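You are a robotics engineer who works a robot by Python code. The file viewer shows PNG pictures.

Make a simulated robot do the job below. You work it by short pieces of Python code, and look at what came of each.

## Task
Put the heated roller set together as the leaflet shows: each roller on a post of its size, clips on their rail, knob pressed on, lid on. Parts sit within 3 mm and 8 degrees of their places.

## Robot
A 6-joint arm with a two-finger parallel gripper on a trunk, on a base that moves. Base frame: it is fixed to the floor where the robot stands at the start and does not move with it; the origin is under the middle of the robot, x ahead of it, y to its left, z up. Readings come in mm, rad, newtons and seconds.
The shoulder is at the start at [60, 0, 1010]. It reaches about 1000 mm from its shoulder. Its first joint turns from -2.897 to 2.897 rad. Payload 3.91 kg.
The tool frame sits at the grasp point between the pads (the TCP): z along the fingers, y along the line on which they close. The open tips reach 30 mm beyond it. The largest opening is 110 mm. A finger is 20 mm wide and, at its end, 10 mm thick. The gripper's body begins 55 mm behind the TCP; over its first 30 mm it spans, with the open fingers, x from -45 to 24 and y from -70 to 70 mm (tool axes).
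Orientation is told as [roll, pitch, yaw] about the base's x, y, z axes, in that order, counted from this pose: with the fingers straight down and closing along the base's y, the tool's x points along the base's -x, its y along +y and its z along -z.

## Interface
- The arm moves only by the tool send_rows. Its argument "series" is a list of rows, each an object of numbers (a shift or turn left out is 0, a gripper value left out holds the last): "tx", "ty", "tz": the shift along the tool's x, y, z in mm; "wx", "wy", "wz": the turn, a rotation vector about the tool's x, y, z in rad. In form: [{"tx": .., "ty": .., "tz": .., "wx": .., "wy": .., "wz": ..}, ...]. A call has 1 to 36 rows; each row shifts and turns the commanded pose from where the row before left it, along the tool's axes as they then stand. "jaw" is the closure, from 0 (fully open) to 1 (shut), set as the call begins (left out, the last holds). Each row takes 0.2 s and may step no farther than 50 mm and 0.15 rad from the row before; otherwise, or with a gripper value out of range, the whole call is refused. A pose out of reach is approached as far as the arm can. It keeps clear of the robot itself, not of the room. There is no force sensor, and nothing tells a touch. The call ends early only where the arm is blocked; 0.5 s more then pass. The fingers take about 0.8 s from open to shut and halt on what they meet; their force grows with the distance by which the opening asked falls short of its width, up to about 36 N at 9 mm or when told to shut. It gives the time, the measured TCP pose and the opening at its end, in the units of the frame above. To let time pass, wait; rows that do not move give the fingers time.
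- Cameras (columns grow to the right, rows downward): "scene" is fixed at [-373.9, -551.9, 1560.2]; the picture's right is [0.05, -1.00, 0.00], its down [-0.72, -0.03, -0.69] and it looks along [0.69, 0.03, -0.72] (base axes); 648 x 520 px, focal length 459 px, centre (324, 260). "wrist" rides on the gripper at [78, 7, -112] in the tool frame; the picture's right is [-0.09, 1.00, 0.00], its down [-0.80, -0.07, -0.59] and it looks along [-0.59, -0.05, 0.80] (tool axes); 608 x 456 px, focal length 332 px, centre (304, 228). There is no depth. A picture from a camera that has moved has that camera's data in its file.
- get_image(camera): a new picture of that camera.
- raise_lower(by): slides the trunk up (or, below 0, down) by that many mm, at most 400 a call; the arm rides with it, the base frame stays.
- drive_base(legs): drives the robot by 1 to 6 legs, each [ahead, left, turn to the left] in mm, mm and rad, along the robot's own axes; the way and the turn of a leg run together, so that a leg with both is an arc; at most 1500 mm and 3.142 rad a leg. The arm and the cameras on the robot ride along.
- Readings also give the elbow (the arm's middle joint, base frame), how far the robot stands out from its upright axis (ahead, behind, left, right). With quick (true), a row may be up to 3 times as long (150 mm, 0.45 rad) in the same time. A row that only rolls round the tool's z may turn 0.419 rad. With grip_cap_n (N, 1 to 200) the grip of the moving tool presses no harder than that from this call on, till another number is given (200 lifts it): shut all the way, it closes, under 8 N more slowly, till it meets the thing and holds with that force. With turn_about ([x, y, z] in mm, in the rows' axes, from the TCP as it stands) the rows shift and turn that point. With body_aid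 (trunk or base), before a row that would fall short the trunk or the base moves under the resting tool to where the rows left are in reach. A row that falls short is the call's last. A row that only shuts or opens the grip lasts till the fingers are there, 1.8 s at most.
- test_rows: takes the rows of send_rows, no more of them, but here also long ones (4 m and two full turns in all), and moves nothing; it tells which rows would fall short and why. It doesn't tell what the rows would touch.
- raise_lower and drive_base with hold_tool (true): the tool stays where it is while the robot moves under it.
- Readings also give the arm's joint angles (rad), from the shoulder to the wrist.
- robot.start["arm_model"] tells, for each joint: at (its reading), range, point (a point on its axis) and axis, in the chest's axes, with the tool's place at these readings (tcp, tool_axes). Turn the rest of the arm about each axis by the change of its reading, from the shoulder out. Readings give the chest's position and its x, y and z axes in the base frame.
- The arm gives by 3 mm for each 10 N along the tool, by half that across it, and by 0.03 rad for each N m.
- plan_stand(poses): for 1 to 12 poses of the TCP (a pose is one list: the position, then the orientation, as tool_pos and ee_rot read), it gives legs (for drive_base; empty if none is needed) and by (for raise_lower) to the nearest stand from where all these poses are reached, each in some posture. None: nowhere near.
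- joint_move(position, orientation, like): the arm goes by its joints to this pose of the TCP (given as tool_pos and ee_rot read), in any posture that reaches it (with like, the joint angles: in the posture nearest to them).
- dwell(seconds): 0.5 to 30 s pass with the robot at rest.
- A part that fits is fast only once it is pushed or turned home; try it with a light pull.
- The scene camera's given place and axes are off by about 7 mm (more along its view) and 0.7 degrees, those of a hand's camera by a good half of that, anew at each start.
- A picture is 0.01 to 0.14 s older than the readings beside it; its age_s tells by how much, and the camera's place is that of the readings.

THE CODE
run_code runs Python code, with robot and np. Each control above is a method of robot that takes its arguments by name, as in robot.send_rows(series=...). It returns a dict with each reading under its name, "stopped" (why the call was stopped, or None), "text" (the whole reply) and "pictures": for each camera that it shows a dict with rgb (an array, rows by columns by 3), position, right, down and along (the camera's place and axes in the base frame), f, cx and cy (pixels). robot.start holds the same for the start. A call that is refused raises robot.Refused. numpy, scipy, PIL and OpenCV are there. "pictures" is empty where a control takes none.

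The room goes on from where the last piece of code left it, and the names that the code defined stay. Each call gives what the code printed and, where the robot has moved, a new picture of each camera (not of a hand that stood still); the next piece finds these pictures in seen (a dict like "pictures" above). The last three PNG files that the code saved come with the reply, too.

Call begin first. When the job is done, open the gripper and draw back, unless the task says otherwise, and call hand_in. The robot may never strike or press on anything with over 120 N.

Request:
begin()

```text
The code runs in /workdir/runs/start0.
time: 0.0
tool_pos: [313.1, -287.7, 1066.8]
ee_rot: [0.0, 0.0, 0.0]
opening: 110.3
joint angles: [0.679, 0.239, 0.0, 1.67, 0.0, 1.232, -0.679]
elbow: [104.3, -33.5, 1438.2]
trunk travel left (down, up): [-425.0, 115.0]
robot x, y, heading: [-3.5, 0.6, -0.003]
stands out: [407.0, 280.0, 280.0, 358.0]
chest position: [0.1, 0.1, 1010.5]
chest axes: [[1.0, 0.0, -0.0002], [0.0, 1.0, 0.0007], [0.0002, -0.0007, 1.0]]
at 0 s; pictures: scene, wrist
```

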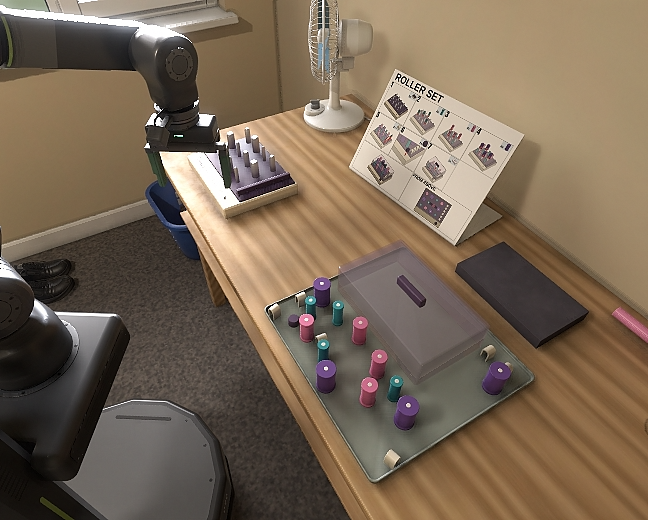

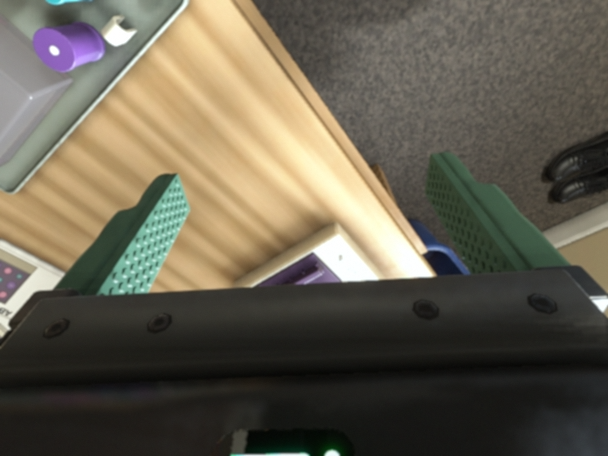

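```python
import numpy as np, cv2
from PIL import Image
s=robot.start
for k,v in s.items():
    if k not in('pictures','text'): print(k,v)
for k,p in s['pictures'].items():
    print(k,{a:b for a,b in p.items() if a!='rgb'})
im=s['pictures']['scene']['rgb']
def crop(im,x0,y0,x1,y1,sc,name):
    c=cv2.resize(np.ascontiguousarray(im[y0:y1,x0:x1]),None,fx=sc,fy=sc,interpolation=cv2.INTER_CUBIC)
    Image.fromarray(c).save(name)
crop(im,340,60,540,250,5,'a.png')
crop(im,250,230,550,490,4,'b.png')
crop(im,170,110,320,230,6,'c.png')
```

```text
stopped None
time 0.0
tool_pos [313.1, -287.7, 1066.8]
ee_rot [0.0, 0.0, 0.0]
opening 110.3
joint angles [0.679, 0.239, 0.0, 1.67, 0.0, 1.232, -0.679]
elbow [104.3, -33.5, 1438.2]
trunk travel left (down, up) [-425.0, 115.0]
robot x, y, heading [-3.5, 0.6, -0.003]
stands out [407.0, 280.0, 280.0, 358.0]
chest position [0.1, 0.1, 1010.5]
chest axes [[1.0, 0.0, -0.0002], [0.0, 1.0, 0.0007], [0.0002, -0.0007, 1.0]]
arm_model {'at': [0.67928, 0.23911, 0.0, 1.67098, -0.00017, 1.23133, -0.67911], 'range': [[-2.86234, 2.86234], [-1.46608, 2.05949], [0.0, 0.0], [0.03491, 2.6529], [-2.86234, 2.86234], [-2.00713, 2.00713], [-3.00197, 3.00197]], 'point': [[59.8, 0.6, -179.9], [59.8, 0.7, 0.1], [83.5, -18.4, 125.5], [101.1, -32.4, 429.8], [172.7, -90.3, 344.3], [311.5, -286.0, 263.0], [311.5, -286.1, 193.0]], 'axis': [[0.0002, -0.0007, -1.0], [0.6282, 0.778, -0.0004], [0.0, 0.0, 0.0], [0.6282, 0.778, -0.0004], [0.7337, -0.5926, -0.3323], [0.6282, 0.7781, -0.0005], [0.0002, -0.0008, -1.0]], 'slides': [False, False, False, False, False, False, False], 'tcp': [311.5, -286.2, 58.0], 'tool_axes': [[-1.0, 0.0001, -0.0002], [0.0001, 1.0, -0.0008], [0.0002, -0.0008, -1.0]]}
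scene {'position': array([-373.9, -551.9, 1560.2]), 'right': array([ 0.0465, -0.9989,  0.    ]), 'down': array([-0.7198, -0.0335, -0.6934]), 'along': array([ 0.6926,  0.0322, -0.7206]), 'f': 459.0, 'cx': 324.0, 'cy': 260.0, 'age_s': 0.049}
wrist {'position': array([ 234.6, -280.5, 1179.1]), 'right': array([ 0.0866,  0.9962, -0.    ]), 'down': array([ 0.8009, -0.0696,  0.5948]), 'along': array([ 0.5925, -0.0515, -0.8039]), 'f': 332.4, 'cx': 304.0, 'cy': 228.0, 'age_s': 0.034}
at 0 s; pictures: a.png, b.png, c.png
```

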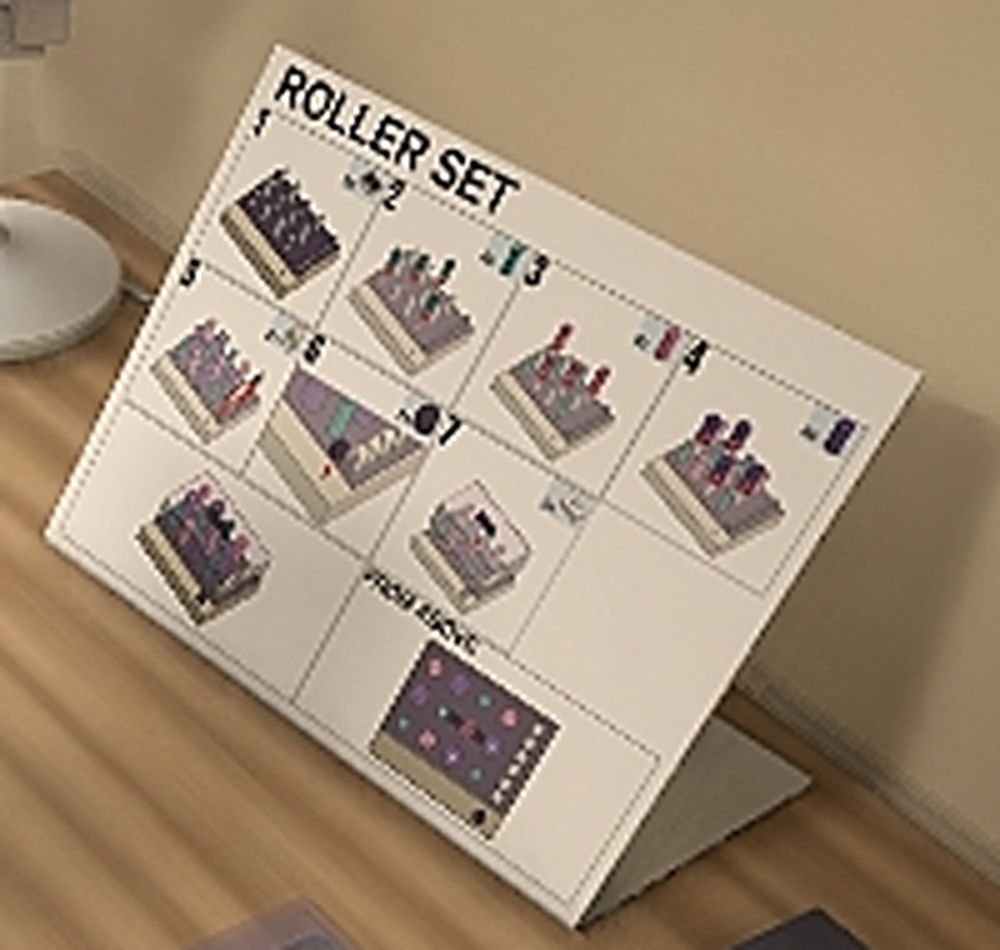

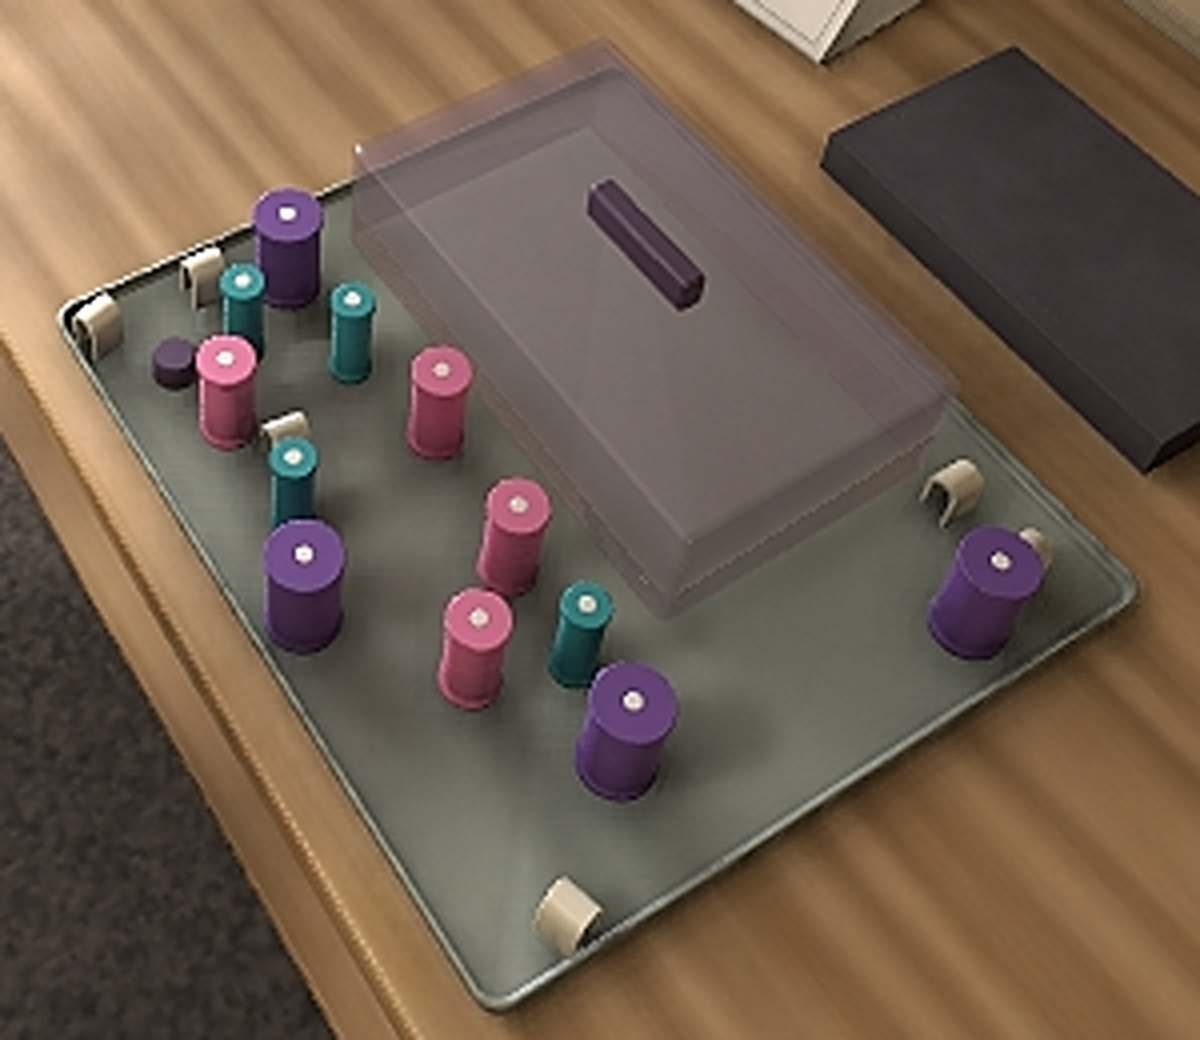

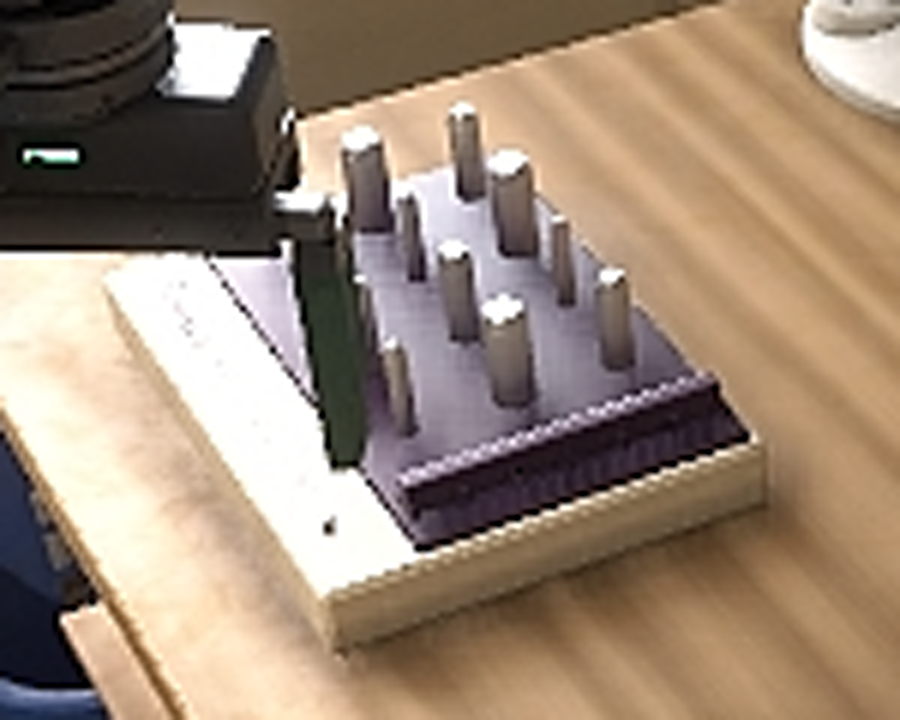

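```python
from scipy.spatial.transform import Rotation as Rot
from scipy.optimize import least_squares
np.set_printoptions(precision=2,suppress=True,linewidth=160)
R0=np.diag([-1.,1,-1])
def Rof(e): return Rot.from_euler('xyz',e).as_matrix()@R0
def eof(R): return Rot.from_matrix(R@R0.T).as_euler('xyz')
def ray(p,u,v):
    d=p['along']+p['right']*(u-p['cx'])/p['f']+p['down']*(v-p['cy'])/p['f']
    return np.array(p['position'],float),d/np.linalg.norm(d)
def onz(p,u,v,z):
    o,d=ray(p,u,v); return o+d*(z-o[2])/d[2]
def proj(p,X):
    X=np.asarray(X,float)-p['position']
    z=X@p['along']
    return np.stack([p['cx']+p['f']*(X@p['right'])/z,p['cy']+p['f']*(X@p['down'])/z],-1)
def tri(obs):
    A=np.zeros((3,3));b=np.zeros(3)
    for p,u,v in obs:
        o,d=ray(p,u,v);M=np.eye(3)-np.outer(d,d);A+=M;b+=M@o
    X=np.linalg.solve(A,b)
    return X,[np.round(proj(p,X)-[u,v],1) for p,u,v in obs]
S0=s['pictures']['scene'];W0=s['pictures']['wrist']
print(tri([(S0,321.7,283.4),(W0,54,50)]))
print(tri([(S0,225,209),(W0,337,224)]))
print(tri([(S0,224.7,197.5),(W0,341,257)]))
for nm,uv in dict(trayA=(265,309),trayB=(374,482),trayC=(534,378),leafBL=(349,167),leafBR=(455,245),fan=(333,118),base1=(226,218),base2=(297,193)).items():
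    print(nm,onz(S0,*uv,760))
```

```text
(array([ 264.37, -518.58,  826.47]), [array([ 0.6, -0.6]), array([ 1.2, -1.6])])
(array([ 497.51, -261.63,  822.13]), [array([-1. ,  0.8]), array([-1.7,  1.7])])
(array([ 554.65, -253.29,  817.87]), [array([ 0.7, -0.7]), array([ 1.1, -1.5])])
trayA [ 240.16 -393.78  760.  ]
trayB [-109.03 -622.23  760.  ]
trayC [  96.88 -937.75  760.  ]
leafBL [ 786.14 -573.17  760.  ]
leafBR [ 462.36 -840.59  760.  ]
fan [1074.75 -515.57  760.  ]
base1 [ 537.58 -249.26  760.  ]
base2 [ 653.1  -428.07  760.  ]
at 0 s; pictures: none, as the robot has not moved
```

```python
ST={'r':robot.start}
def upd(r):
    ST['r']=r; return r
def cur():
    r=ST['r']; return np.array(r['tool_pos'],float),Rof(r['ee_rot'])
def mkrows(p0,R0_,p1,R1,step=40,rstep=0.12,nmin=1):
    w=Rot.from_matrix(R0_.T@R1).as_rotvec(); d=p1-p0
    n=int(max(nmin,np.ceil(np.linalg.norm(d)/step),np.ceil(np.linalg.norm(w)/rstep)))
    rows=[];R=R0_.copy()
    for i in range(n):
        t=R.T@d/n
        rows.append(dict(tx=float(t[0]),ty=float(t[1]),tz=float(t[2]),wx=float(w[0]/n),wy=float(w[1]/n),wz=float(w[2]/n)))
        R=R@Rot.from_rotvec(w/n).as_matrix()
    return rows
def Ryaw(yaw,pitch=0,roll=0): return Rof([roll,pitch,yaw])
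def show(r=None):
    r=r or ST['r']
    print('t',r['time'],'pos',r['tool_pos'],'rot',r['ee_rot'],'open',r['opening'],'q',r['joint angles'],'stop',r['stopped'])
ZT=770
BL=onz(S0,349,167.5,ZT);BR=onz(S0,455.5,245.5,ZT)
e=(BR-BL)/np.linalg.norm(BR-BL)
def topc(B,u,v):
    o,d=ray(S0,u,v); t=((B-o)@e)/(d@e); return o+t*d
TL=topc(BL,395.5,69);TR=topc(BR,524,135)
print(BL,BR,TL,TR,np.linalg.norm(BR-BL),np.linalg.norm(TL-BL),np.linalg.norm(TR-BR))
for uv in [(160,157),(230,295),(350,520)]: print(onz(S0,*uv,ZT))
print(robot.test_rows(series=[dict(tx=-100)])['text'])
```

```text
[ 769.09 -572.93  770.  ] [ 450.19 -837.94  770.  ] [ 864.32 -687.52 1024.87] [ 542.58 -949.12 1023.99] 414.6441146813292 295.23453115877135 292.24566783722236
[797.43   2.81 770.  ]
[ 267.88 -312.62  770.  ]
[-169.85 -582.67  770.  ]
every row is in reach
at 0 s; pictures: scene, wrist
```

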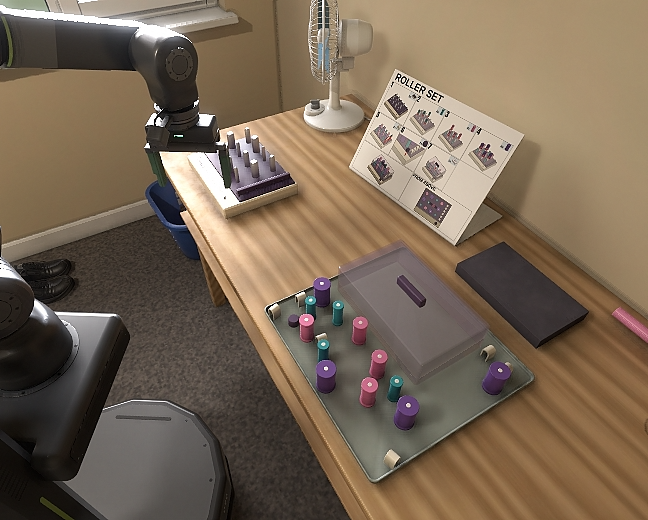

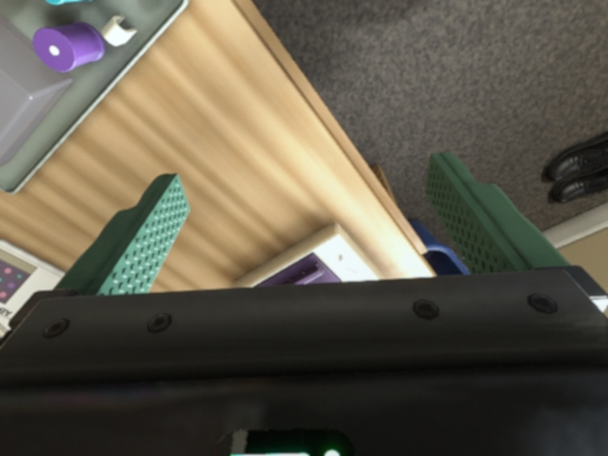

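```python
for z in (700,760,800): print(z,onz(S0,128,318,z),onz(S0,70,470,z))
r=upd(robot.drive_base(legs=[[0,0,-1.026]]));print(r['text'])
```

```text
700 [245.31 -68.16 700.  ] [-94.13 -79.76 700.  ]
760 [ 202.12 -101.9   760.  ] [-113.64 -112.69  760.  ]
800 [ 173.32 -124.39  800.  ] [-126.65 -134.65  800.  ]
time: 2.9
tool_pos: [-85.9, -415.3, 1067.0]
ee_rot: [0.002, 0.001, -1.031]
opening: 110.3
joint angles: [0.679, 0.239, 0.0, 1.672, 0.002, 1.23, -0.679]
elbow: [25.2, -105.1, 1439.5]
trunk travel left (down, up): [-425.0, 115.0]
robot x, y, heading: [-0.0, -1.9, -1.029]
stands out: [407.0, 280.0, 280.0, 358.0]
chest position: [-0.0, -1.1, 1009.4]
chest axes: [[0.5146, -0.8574, -0.0002], [0.8574, 0.5146, 0.0007], [-0.0005, -0.0005, 1.0]]
at 3 s; pictures: scene, wrist
```

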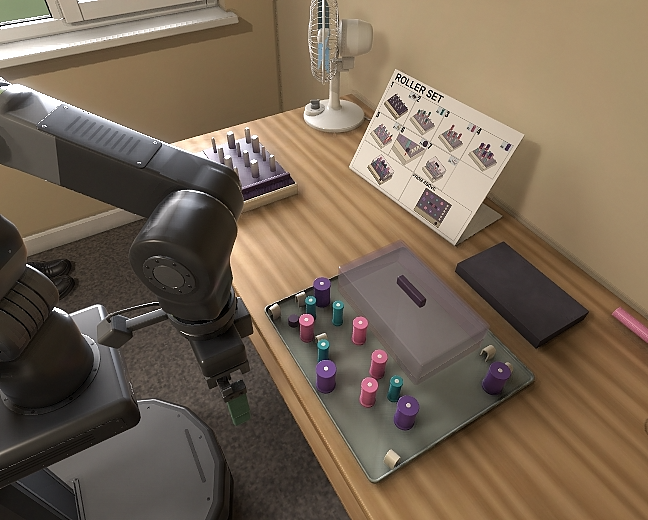

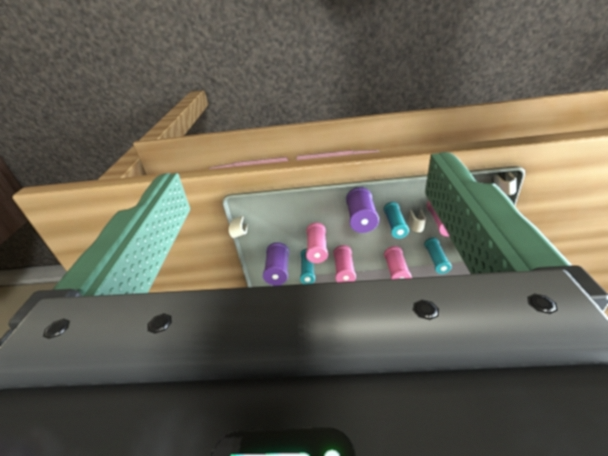

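```python
r=upd(robot.drive_base(legs=[[90,0,0]]));print(r['text'])
def go(p1,R1=None,step=40,rstep=0.12,nmin=1,quiet=False,**kw):
    p0,Rc=cur()
    if R1 is None:R1=Rc
    rows=mkrows(p0,Rc,np.array(p1,float),R1,step,rstep,nmin)
    for i in range(0,len(rows),36):
        r=upd(robot.send_rows(series=rows[i:i+36],**kw))
        if r['stopped']: print('STOPPED',r['stopped']);break
    if not quiet: show(r)
    return r
def test(p1,R1):
    p0,Rc=cur()
    return robot.test_rows(series=mkrows(p0,Rc,np.array(p1,float),R1,100,0.3))['text']
# camera in tool frame
p0,Rc=np.array(s['tool_pos']),Rof(s['ee_rot'])
CT=Rc.T@(W0['position']-p0); CR=Rc.T@np.stack([W0['right'],W0['down'],W0['along']],1)
print(CT,CR)
LC=np.array([656,-762,897.]);LN=np.array([-0.554,0.667,0.5])
def lookpose(target,dirn,dist,yaw,row=130):
    # tool pose so that target is seen at pixel (304,row) from direction; pitch about tool y
    d=np.array(dirn,float)/np.linalg.norm(dirn)
    ang=np.arctan2(np.hypot(d[0],d[1]),-d[2])
    a0=np.radians(36.4)+np.arctan((row-228)/332.4)
    R=Rof([0,-(ang-a0),yaw])
    cam=np.array(target)-d*dist
    return cam-R@CT,R
P,R=lookpose(LC,-LN,420,np.arctan2(-LN[1],-LN[0]),row=120)
print(P,eof(R),R[:,2],test(P,R))
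```

```text
time: 4.3
tool_pos: [-39.6, -492.4, 1066.3]
ee_rot: [0.001, 0.001, -1.032]
opening: 110.3
joint angles: [0.679, 0.239, 0.0, 1.672, 0.0, 1.23, -0.679]
elbow: [69.6, -183.1, 1438.9]
trunk travel left (down, up): [-425.0, 115.0]
robot x, y, heading: [47.6, -76.9, -1.028]
stands out: [407.0, 280.0, 280.0, 358.0]
chest position: [46.0, -78.3, 1010.6]
chest axes: [[0.5142, -0.8577, -0.0004], [0.8577, 0.5142, 0.0007], [-0.0004, -0.0007, 1.0]]
[  78.5    7.2 -112.3] [[-0.09 -0.8  -0.59]
 [ 1.   -0.07 -0.05]
 [ 0.   -0.59  0.8 ]]
[ 503.15 -589.24 1075.02] [ 0.   -0.73 -0.88] [ 0.42 -0.51 -0.75] every row is in reach
at 4 s; pictures: scene, wrist
```

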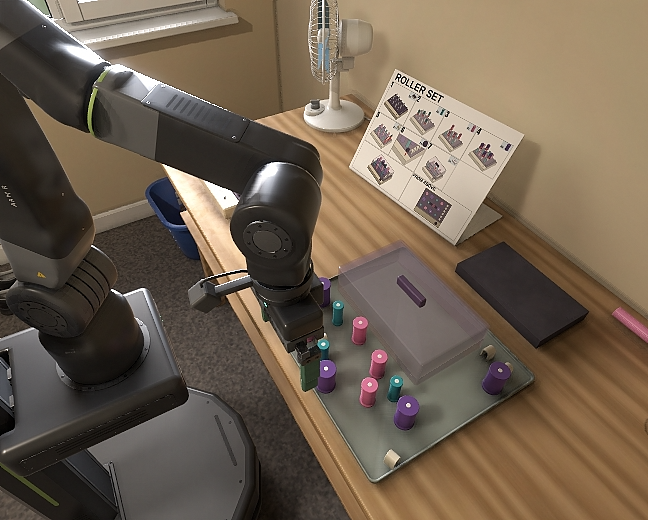

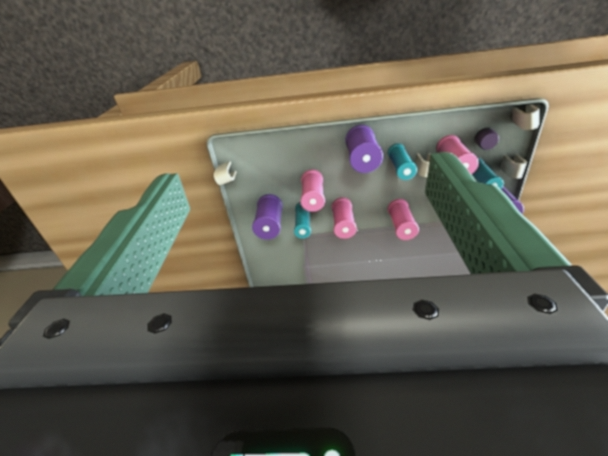

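```python
LOG=[]
def snap(tag,cam='wrist'):
    r=robot.get_image(camera=cam); p=r['pictures'][cam]
    p=dict(p); p['tag']=tag; p['cam']=cam
    if 'tool_pos' in r: upd(r)
    p['tp'],p['tR']=cur()
    LOG.append(p); return p
def save(p,name,sc=2,box=None,rot=False):
    im=p['rgb']
    if box: im=im[max(0,box[1]):box[3],max(0,box[0]):box[2]]
    c=cv2.resize(np.ascontiguousarray(im),None,fx=sc,fy=sc,interpolation=cv2.INTER_CUBIC)
    if rot:c=c[::-1,::-1]
    Image.fromarray(np.ascontiguousarray(c)).save(name)
r=go(P,R)
p=snap('leaf0'); print({k:v for k,v in p.items() if k!='rgb'})
save(p,'a.png',3,(100,0,520,290),rot=True)
```

```text
t 8.2 pos [503.5, -587.3, 1074.5] rot [0.0, -0.725, -0.873] open 110.3 q [-0.353, 0.522, 0.0, 1.484, -0.304, 0.44, 0.424] stop None
{'position': array([ 424.4, -480.3, 1106.7]), 'right': array([0.8 , 0.59, 0.06]), 'down': array([ 0.08, -0.2 ,  0.98]), 'along': array([ 0.59, -0.78, -0.21]), 'f': 332.4, 'cx': 304.0, 'cy': 228.0, 'age_s': 0.041, 'tag': 'leaf0', 'cam': 'wrist', 'tp': array([ 503.5, -587.3, 1074.5]), 'tR': array([[-0.48,  0.77,  0.43],
       [ 0.57,  0.64, -0.51],
       [-0.66,  0.  , -0.75]])}
at 8 s; pictures: scene, wrist, a.png
```

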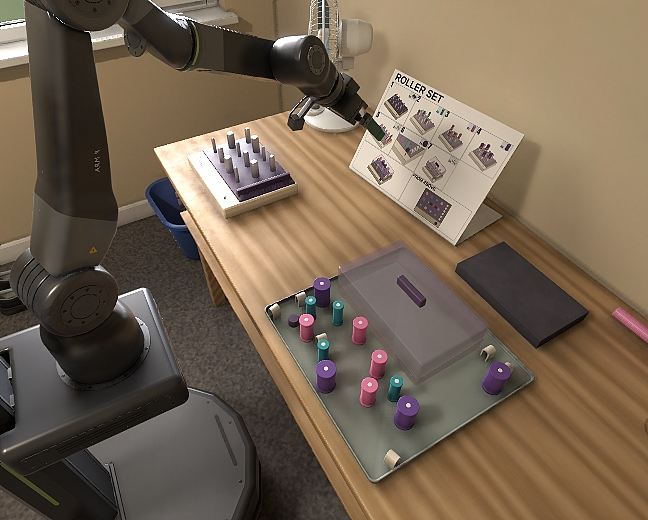

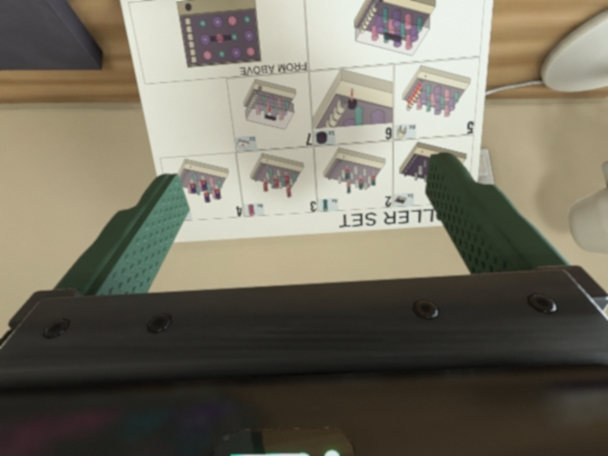

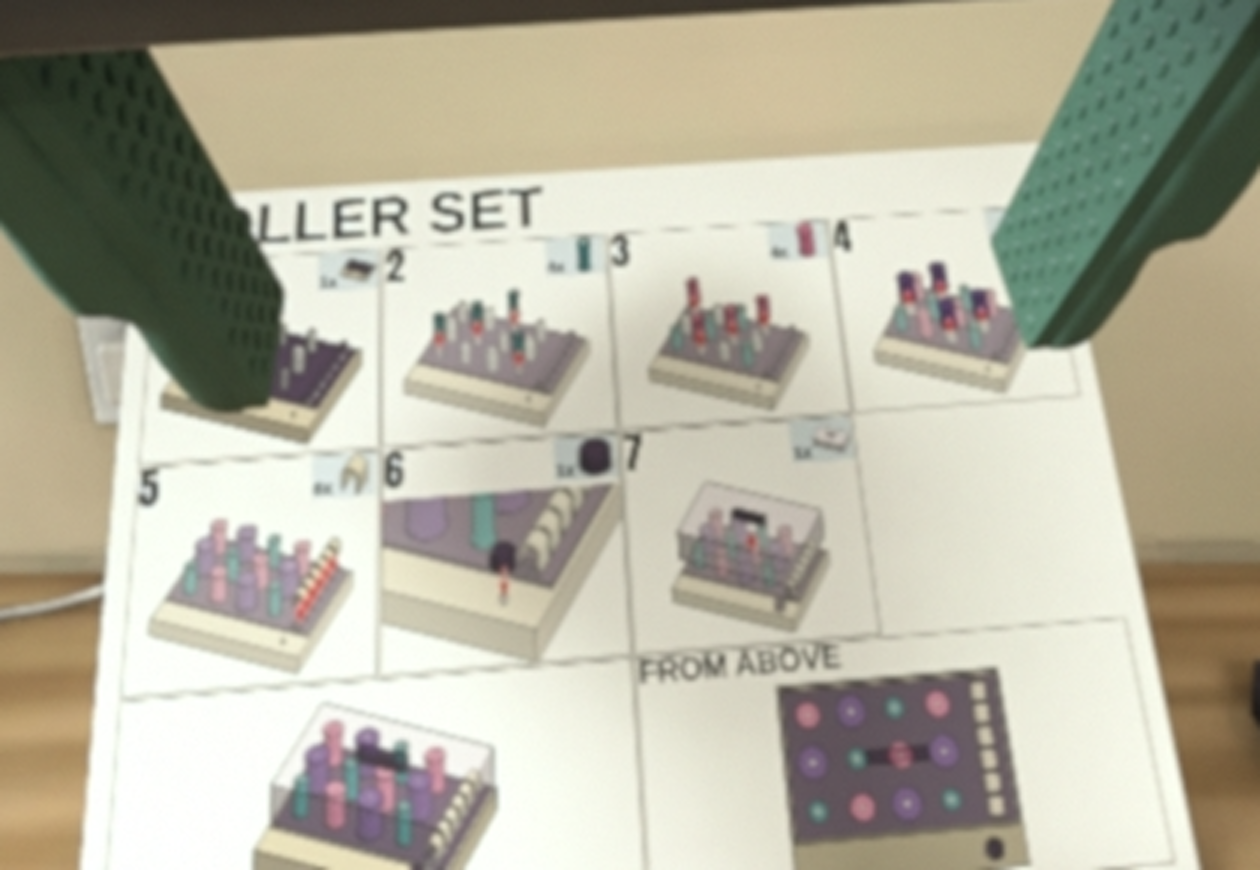

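```python
pL=p
def onplane(p,u,v,P0,n):
    o,d=ray(p,u,v); return o+d*((P0-o)@n)/(d@n)
# knob in top view
print(tri([(S0,435.6,223.5),(pL,520-994/3,290-848/3)]))
print(tri([(S0,427.0,193.2),(pL,520-807/3,290-714/3)]))
print(tri([(S0,433.6,184.5),(pL,520-780/3,290-605/3)]))
A1=onplane(pL,220,35,LC,LN);A2=onplane(pL,400,60,LC,LN);A3=onplane(pL,310,130,LC,LN);print(A1,A2,A3)
yawL=np.arctan2(-LN[1],-LN[0])
P,R=lookpose(A1,-LN,260,yawL,row=150);print(P,test(P,R))
```

```text
(array([ 520.23, -796.6 ,  779.31]), [array([ 0.2, -0.2]), array([-0.2, -0.9])])
(array([ 585.08, -774.05,  824.72]), [array([ 0.1, -0. ]), array([-0.1, -0.2])])
(array([ 604.05, -792.3 ,  846.36]), [array([ 1.1, -2.4]), array([-1.6, -5.8])])
[ 551.8  -783.94  810.82] [ 719.9  -671.76  847.43] [ 658.8  -766.7   906.38]
[ 485.52 -715.4   897.88] every row is in reach
at 8 s; pictures: scene, wrist
```

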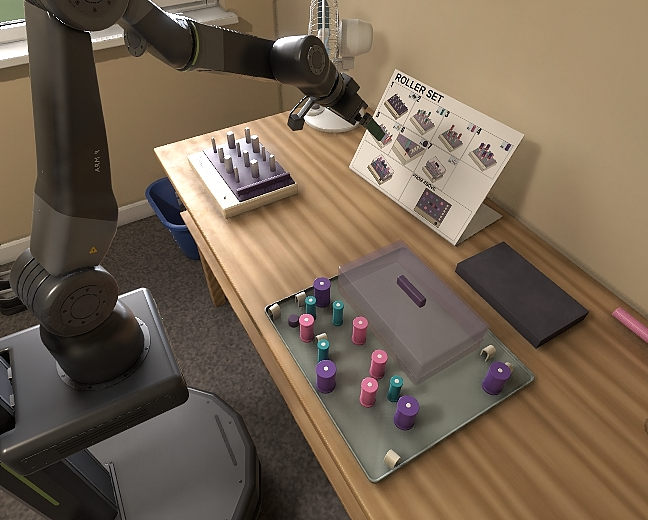

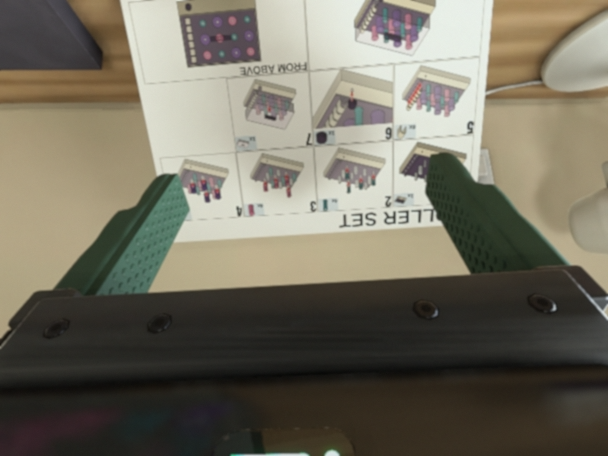

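```python
P,R=lookpose(A1+[0,0,5],-LN,225,yawL,row=150);go(P,R)
p=snap('leaf1');save(p,'a.png',4,(170,40,440,270),rot=True)
A2b=onplane(pL,395,55,LC,LN)
P,R=lookpose(A2b,-LN,225,yawL,row=150);go(P,R)
p=snap('leaf2');save(p,'b.png',4,(150,0,460,290),rot=True)
A3b=onplane(pL,305,110,LC,LN)
P,R=lookpose(A3b,-LN,225,yawL,row=150);go(P,R)
p=snap('leaf3');save(p,'c.png',4,(150,40,460,290),rot=True)
```

```text
t 10.7 pos [505.9, -737.2, 887.1] rot [0.004, -0.644, -0.877] open 110.3 q [-0.162, 1.002, 0.0, 1.121, -0.007, 0.374, 0.014] stop None
t 12.8 pos [667.0, -628.7, 913.5] rot [-0.001, -0.644, -0.878] open 110.3 q [-0.454, 1.031, 0.0, 1.04, -0.393, 0.48, 0.597] stop None
t 13.9 pos [598.9, -715.7, 954.3] rot [0.001, -0.642, -0.878] open 110.3 q [-0.288, 0.998, 0.0, 0.929, -0.145, 0.579, 0.23] stop None
at 14 s; pictures: scene, wrist, a.png, b.png, c.png
```

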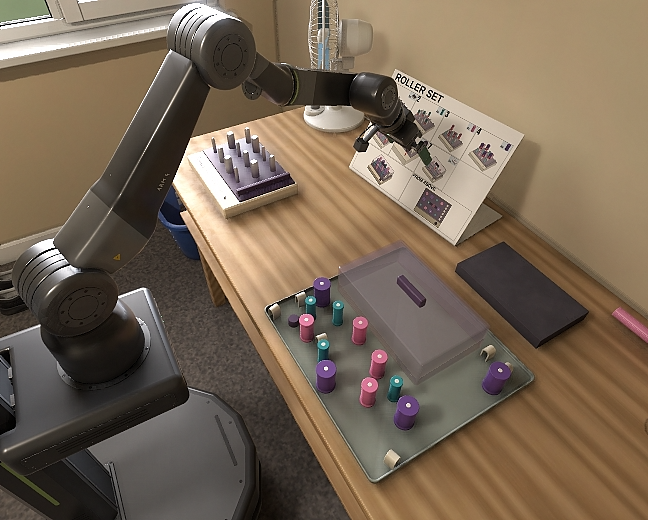

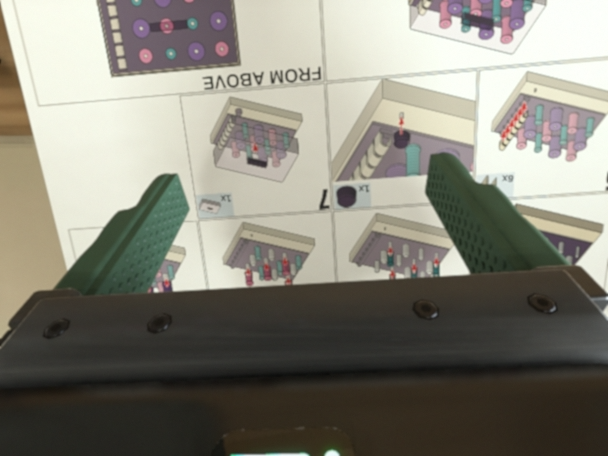

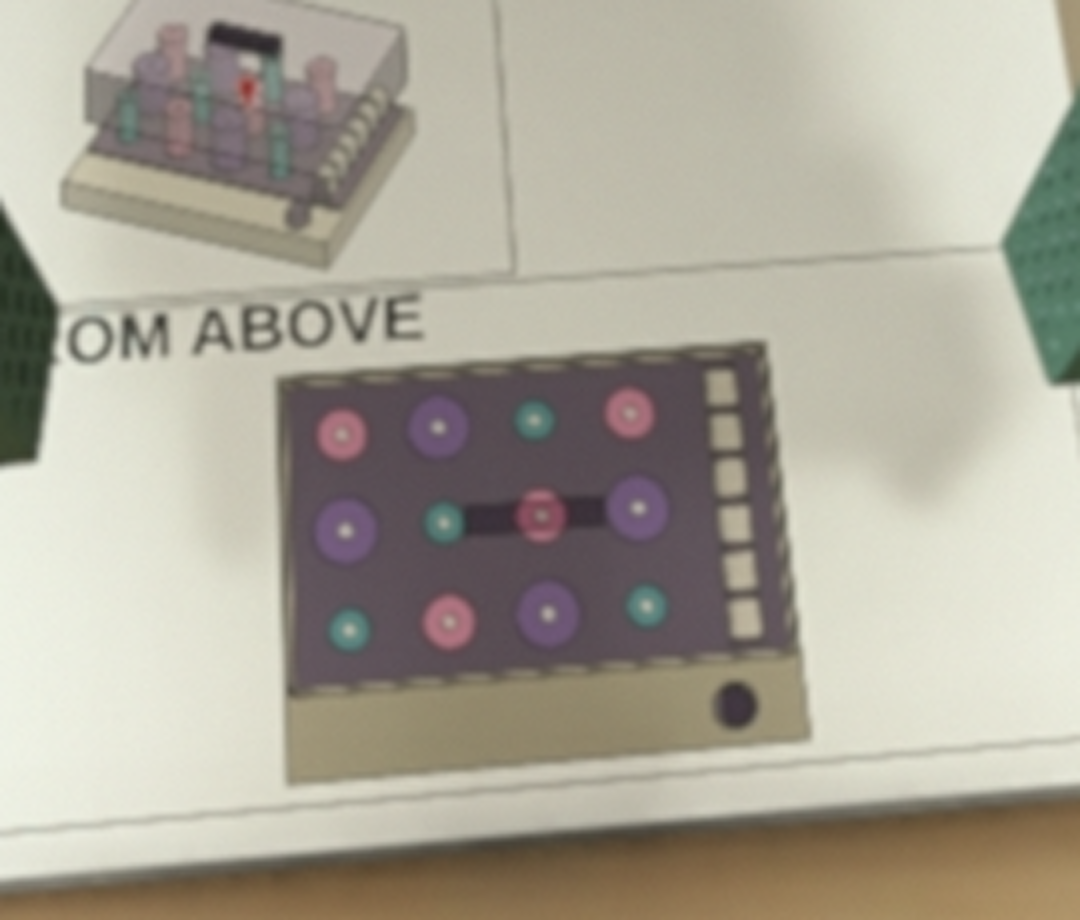

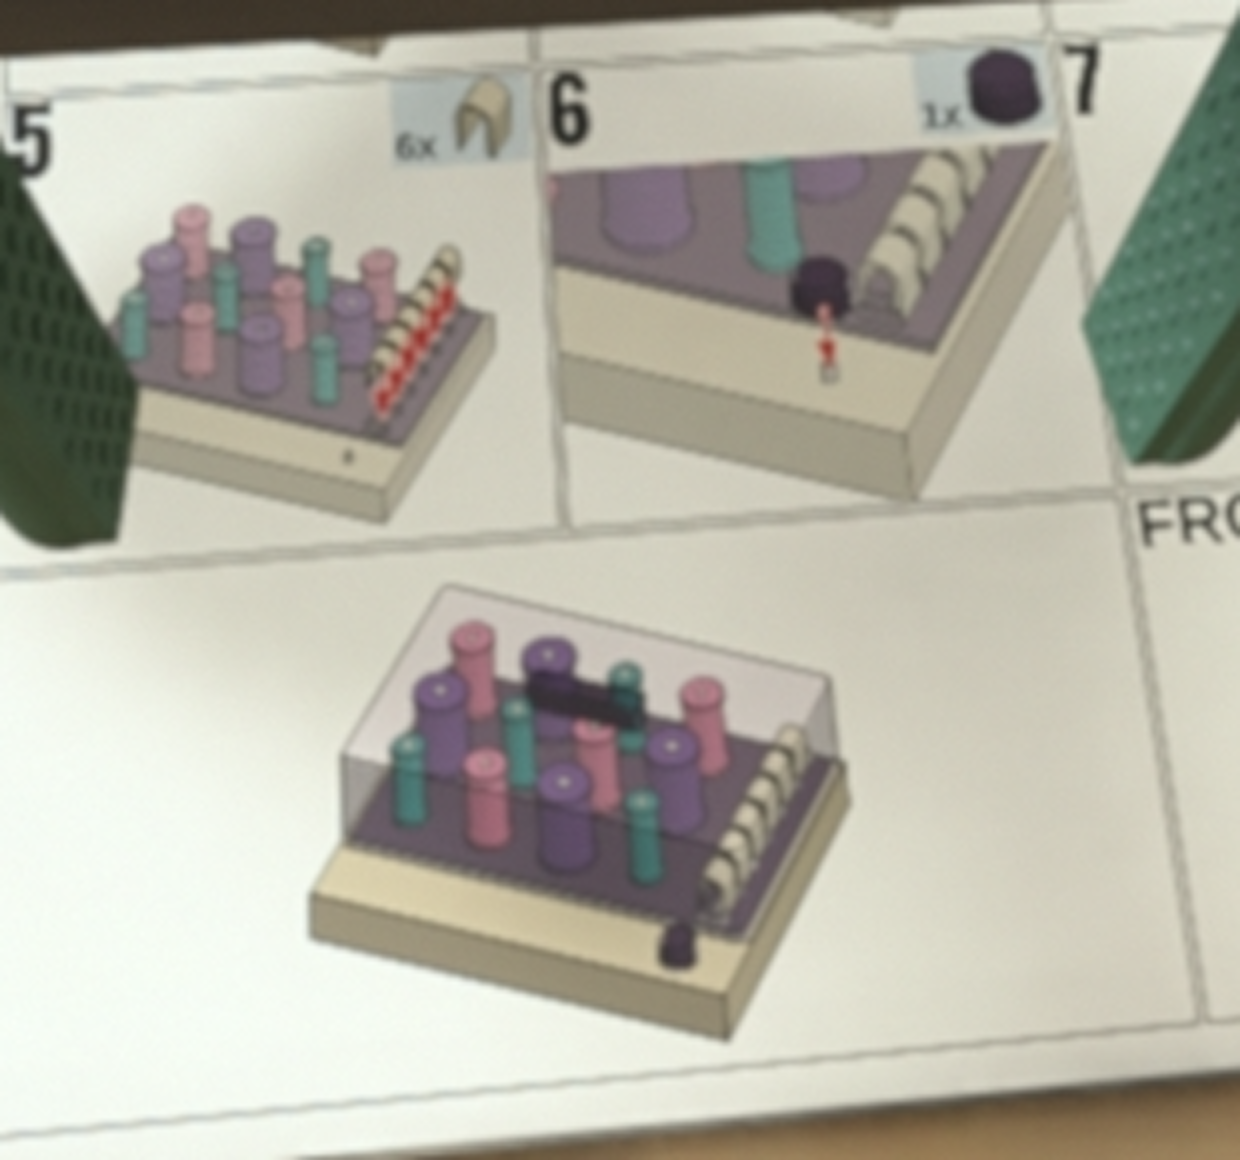

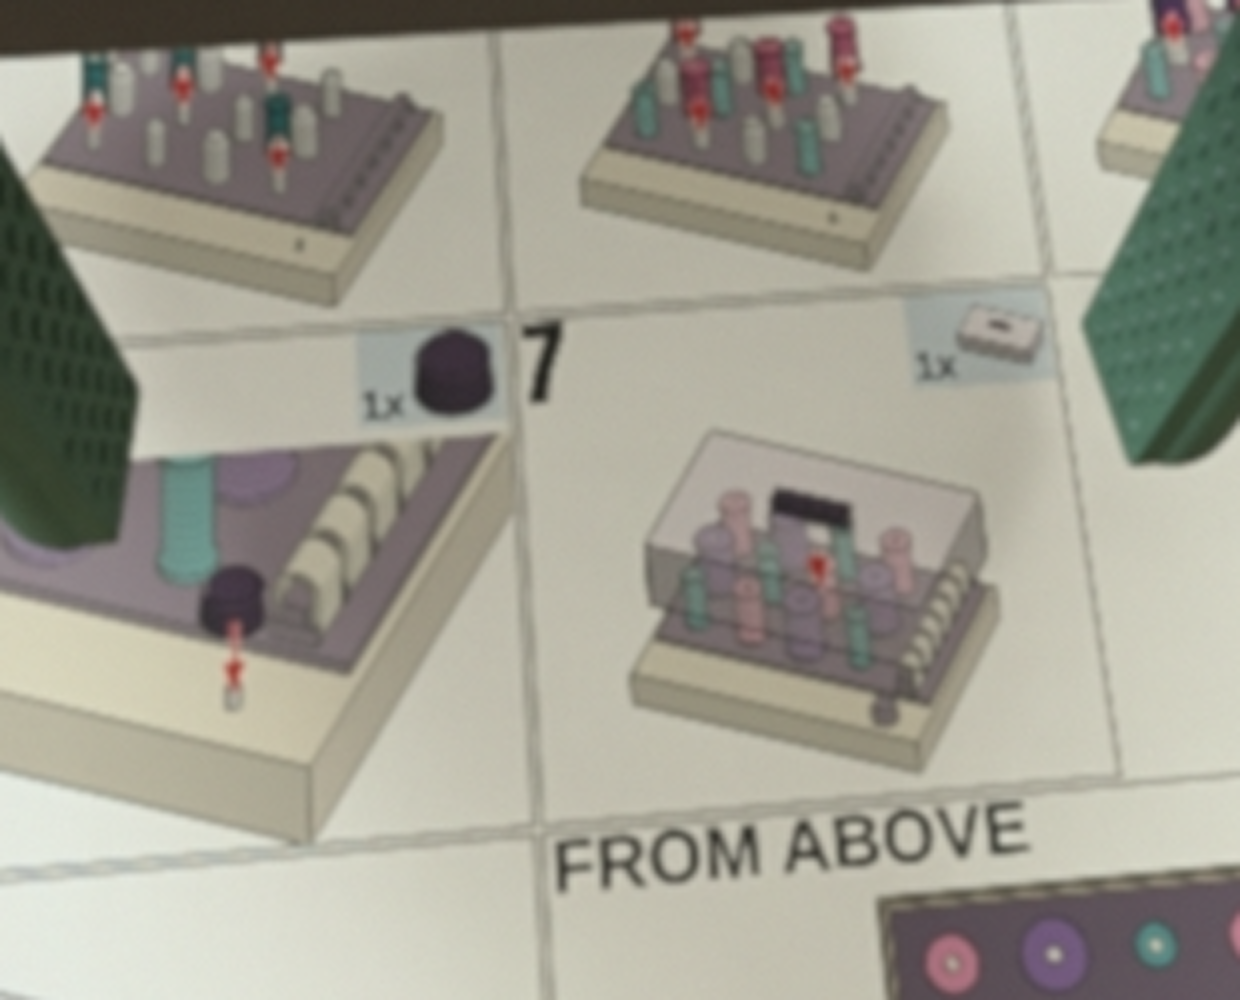

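```python
YT=-1.026
EA=np.array([-np.sin(YT),np.cos(YT),0]);EB=np.array([np.cos(YT),np.sin(YT),0])
def T(a,b,z): return a*EA+b*EB+np.array([0,0,z])
def ab(X): X=np.asarray(X,float); return np.stack([X@EA,X@EB,X[...,2]],-1)
p0,Rc=cur()
go(p0+LN*90+[0,0,30],quiet=True)
views=[(-130,540,990,0,0,0),(-280,560,990,0,0,0),(-200,520,950,0.8,0,0),(-200,540,1000,1.57,0,0),(-160,540,950,-0.8,0,0),(-200,540,1000,-1.57,0,0)]
for i,(a,b,z,y,pi_,ro) in enumerate(views):
    P=T(a,b,z);R=Rof([ro,pi_,YT+y])
    t=test(P,R)
    if 'every row' not in t: print(i,t);continue
    go(P,R);robot.dwell(seconds=0.5);p=snap('tray%d'%i)
def sheet(ps,name,rows=290,cols=2,sc=1):
    ims=[p['rgb'][:rows] for p in ps]
    while len(ims)%cols: ims.append(np.zeros_like(ims[0]))
    im=np.vstack([np.hstack(ims[i:i+cols]) for i in range(0,len(ims),cols)])
    Image.fromarray(cv2.resize(im,None,fx=sc,fy=sc,interpolation=cv2.INTER_CUBIC)).save(name)
sheet(LOG[-6:],'a.png')
```

```text
t 18.2 pos [170.5, -527.8, 992.4] rot [0.0, 0.002, -1.028] open 110.3 q [0.15, 0.4, 0.0, 1.714, 0.0, 1.026, -0.154] stop None
t 20.6 pos [49.5, -623.4, 988.4] rot [0.0, 0.002, -1.028] open 110.3 q [0.463, 0.567, 0.0, 1.463, 0.0, 1.112, -0.466] stop None
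t 23.0 pos [98.9, -547.8, 951.6] rot [-0.003, -0.002, -0.228] open 110.3 q [0.332, 0.482, 0.0, 1.735, -0.002, 0.92, -1.134] stop None
t 25.3 pos [110.1, -564.9, 999.7] rot [-0.001, 0.0, 0.547] open 110.3 q [0.318, 0.442, 0.0, 1.627, 0.0, 1.072, -1.895] stop None
t 30.2 pos [141.1, -546.1, 950.0] rot [-0.002, -0.002, -1.827] open 110.3 q [0.23, 0.494, 0.0, 1.728, -0.003, 0.92, 0.567] stop None
t 32.5 pos [108.5, -565.3, 999.6] rot [0.0, 0.0, -2.602] open 110.3 q [0.319, 0.44, 0.0, 1.625, 0.002, 1.073, 1.251] stop None
at 33 s; pictures: scene, wrist, a.png
```

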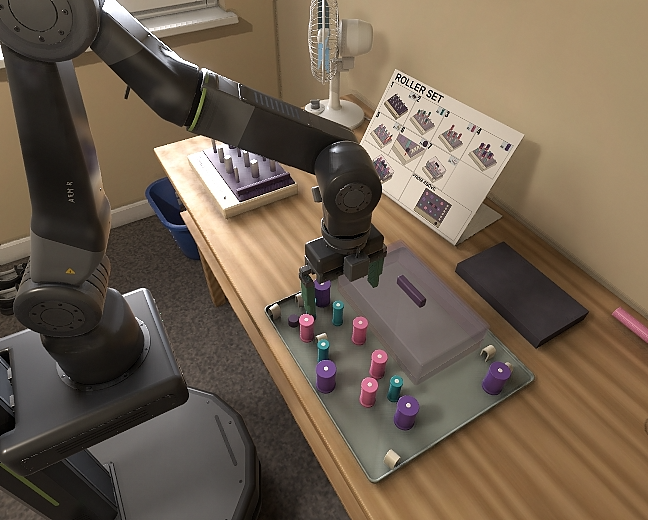

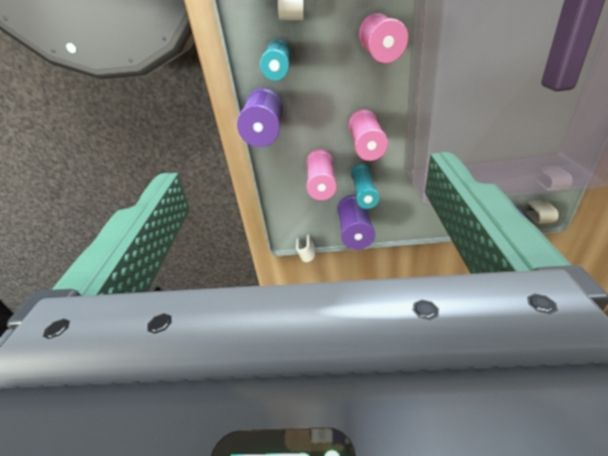

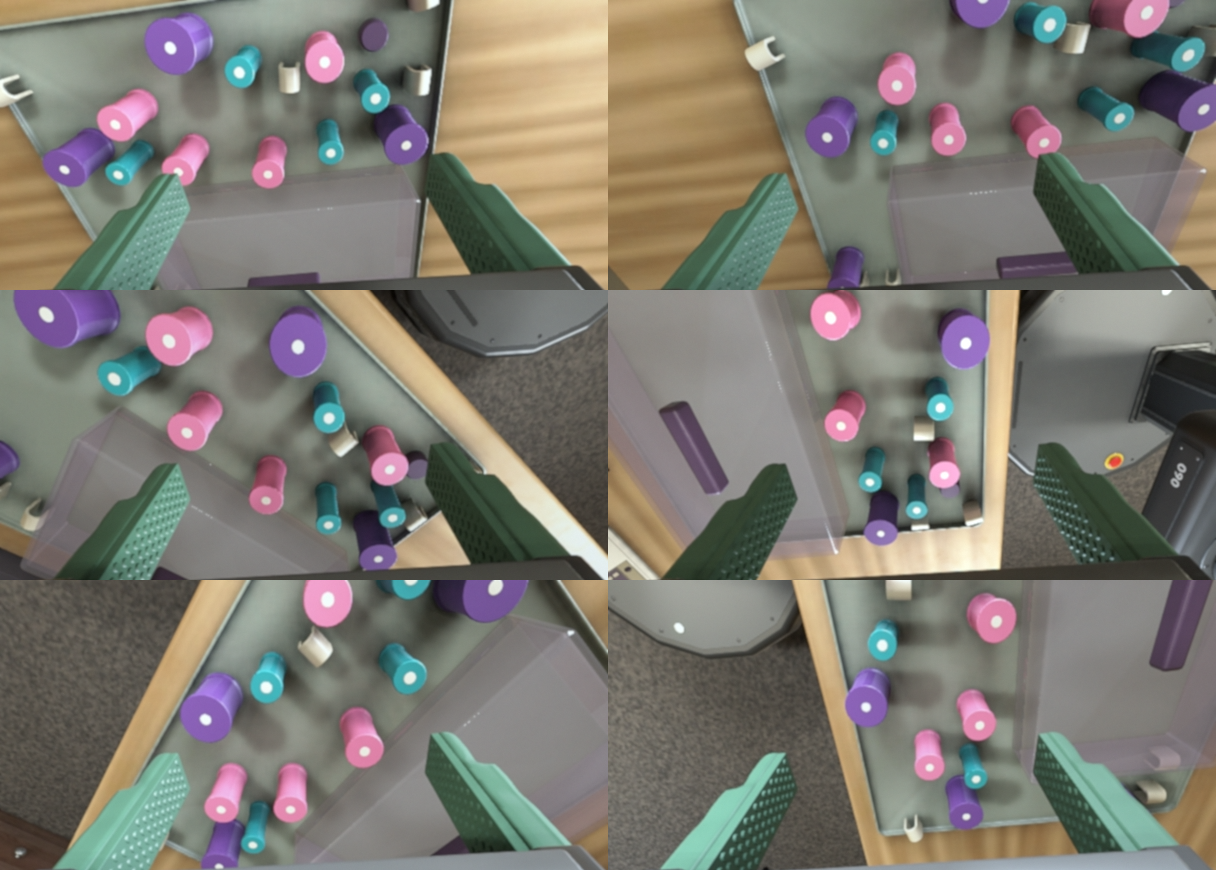

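```python
views=[(-200,560,960,-1.2,-0.3,0),(-180,540,960,0,-0.35,0),(-180,580,960,0,0.3,0),(-150,560,950,0,0,0.3),(-230,560,950,0,0,-0.3),(-110,540,915,0,0,0),(-270,570,915,0.3,0,0),(-200,560,1080,0,0,0),(-330,720,980,-0.3,0,0),(-340,740,940,0.5,0,0)]
for i,(a,b,z,y,pi_,ro) in enumerate(views):
    P=T(a,b,z);R=Rof([ro,pi_,YT+y])
    t=test(P,R)
    if 'every row' not in t: print(i,t);continue
    go(P,R);robot.dwell(seconds=0.5);p=snap('tray%d'%(i+6))
sheet(LOG[-10:],'a.png')
```

```text
t 34.4 pos [120.3, -582.5, 959.7] rot [0.003, -0.297, -2.222] open 110.3 q [0.199, 0.482, 0.0, 1.815, -0.382, 0.714, 1.269] stop None
t 37.7 pos [125.9, -555.2, 960.4] rot [-0.003, -0.348, -1.027] open 110.3 q [0.33, 0.391, 0.0, 1.85, 0.201, 0.578, -0.483] stop None
t 39.9 pos [145.7, -589.5, 960.2] rot [-0.004, 0.295, -1.024] open 110.3 q [0.22, 0.67, 0.0, 1.433, -0.073, 1.326, -0.199] stop None
t 41.6 pos [162.0, -557.1, 950.4] rot [0.303, -0.001, -1.024] open 110.3 q [0.337, 0.571, 0.0, 1.567, 0.316, 1.127, -0.497] stop None
t 43.7 pos [93.7, -598.2, 949.8] rot [-0.302, 0.005, -1.025] open 110.3 q [0.248, 0.553, 0.0, 1.737, -0.408, 0.819, 0.023] stop None
t 45.4 pos [187.5, -518.5, 913.0] rot [0.004, 0.003, -1.028] open 110.3 q [0.106, 0.531, 0.0, 1.808, 0.003, 0.803, -0.112] stop None
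t 47.9 pos [61.9, -628.2, 916.4] rot [-0.002, -0.009, -0.727] open 110.3 q [0.443, 0.681, 0.0, 1.525, 0.003, 0.927, -0.75] stop None
t 50.6 pos [120.1, -580.9, 1082.1] rot [-0.005, 0.004, -1.022] open 110.3 q [0.297, 0.38, 0.0, 1.45, -0.007, 1.314, -0.305] stop None
t 52.9 pos [92.6, -788.6, 980.7] rot [0.003, -0.003, -1.329] open 110.3 q [0.421, 0.922, 0.0, 0.853, 0.003, 1.365, -0.124] stop None
t 55.8 pos [91.8, -808.5, 937.2] rot [0.006, 0.005, -0.524] open 110.3 q [0.422, 1.012, 0.0, 0.808, -0.002, 1.328, -0.929] stop None
at 56 s; pictures: scene, wrist, a.png
```

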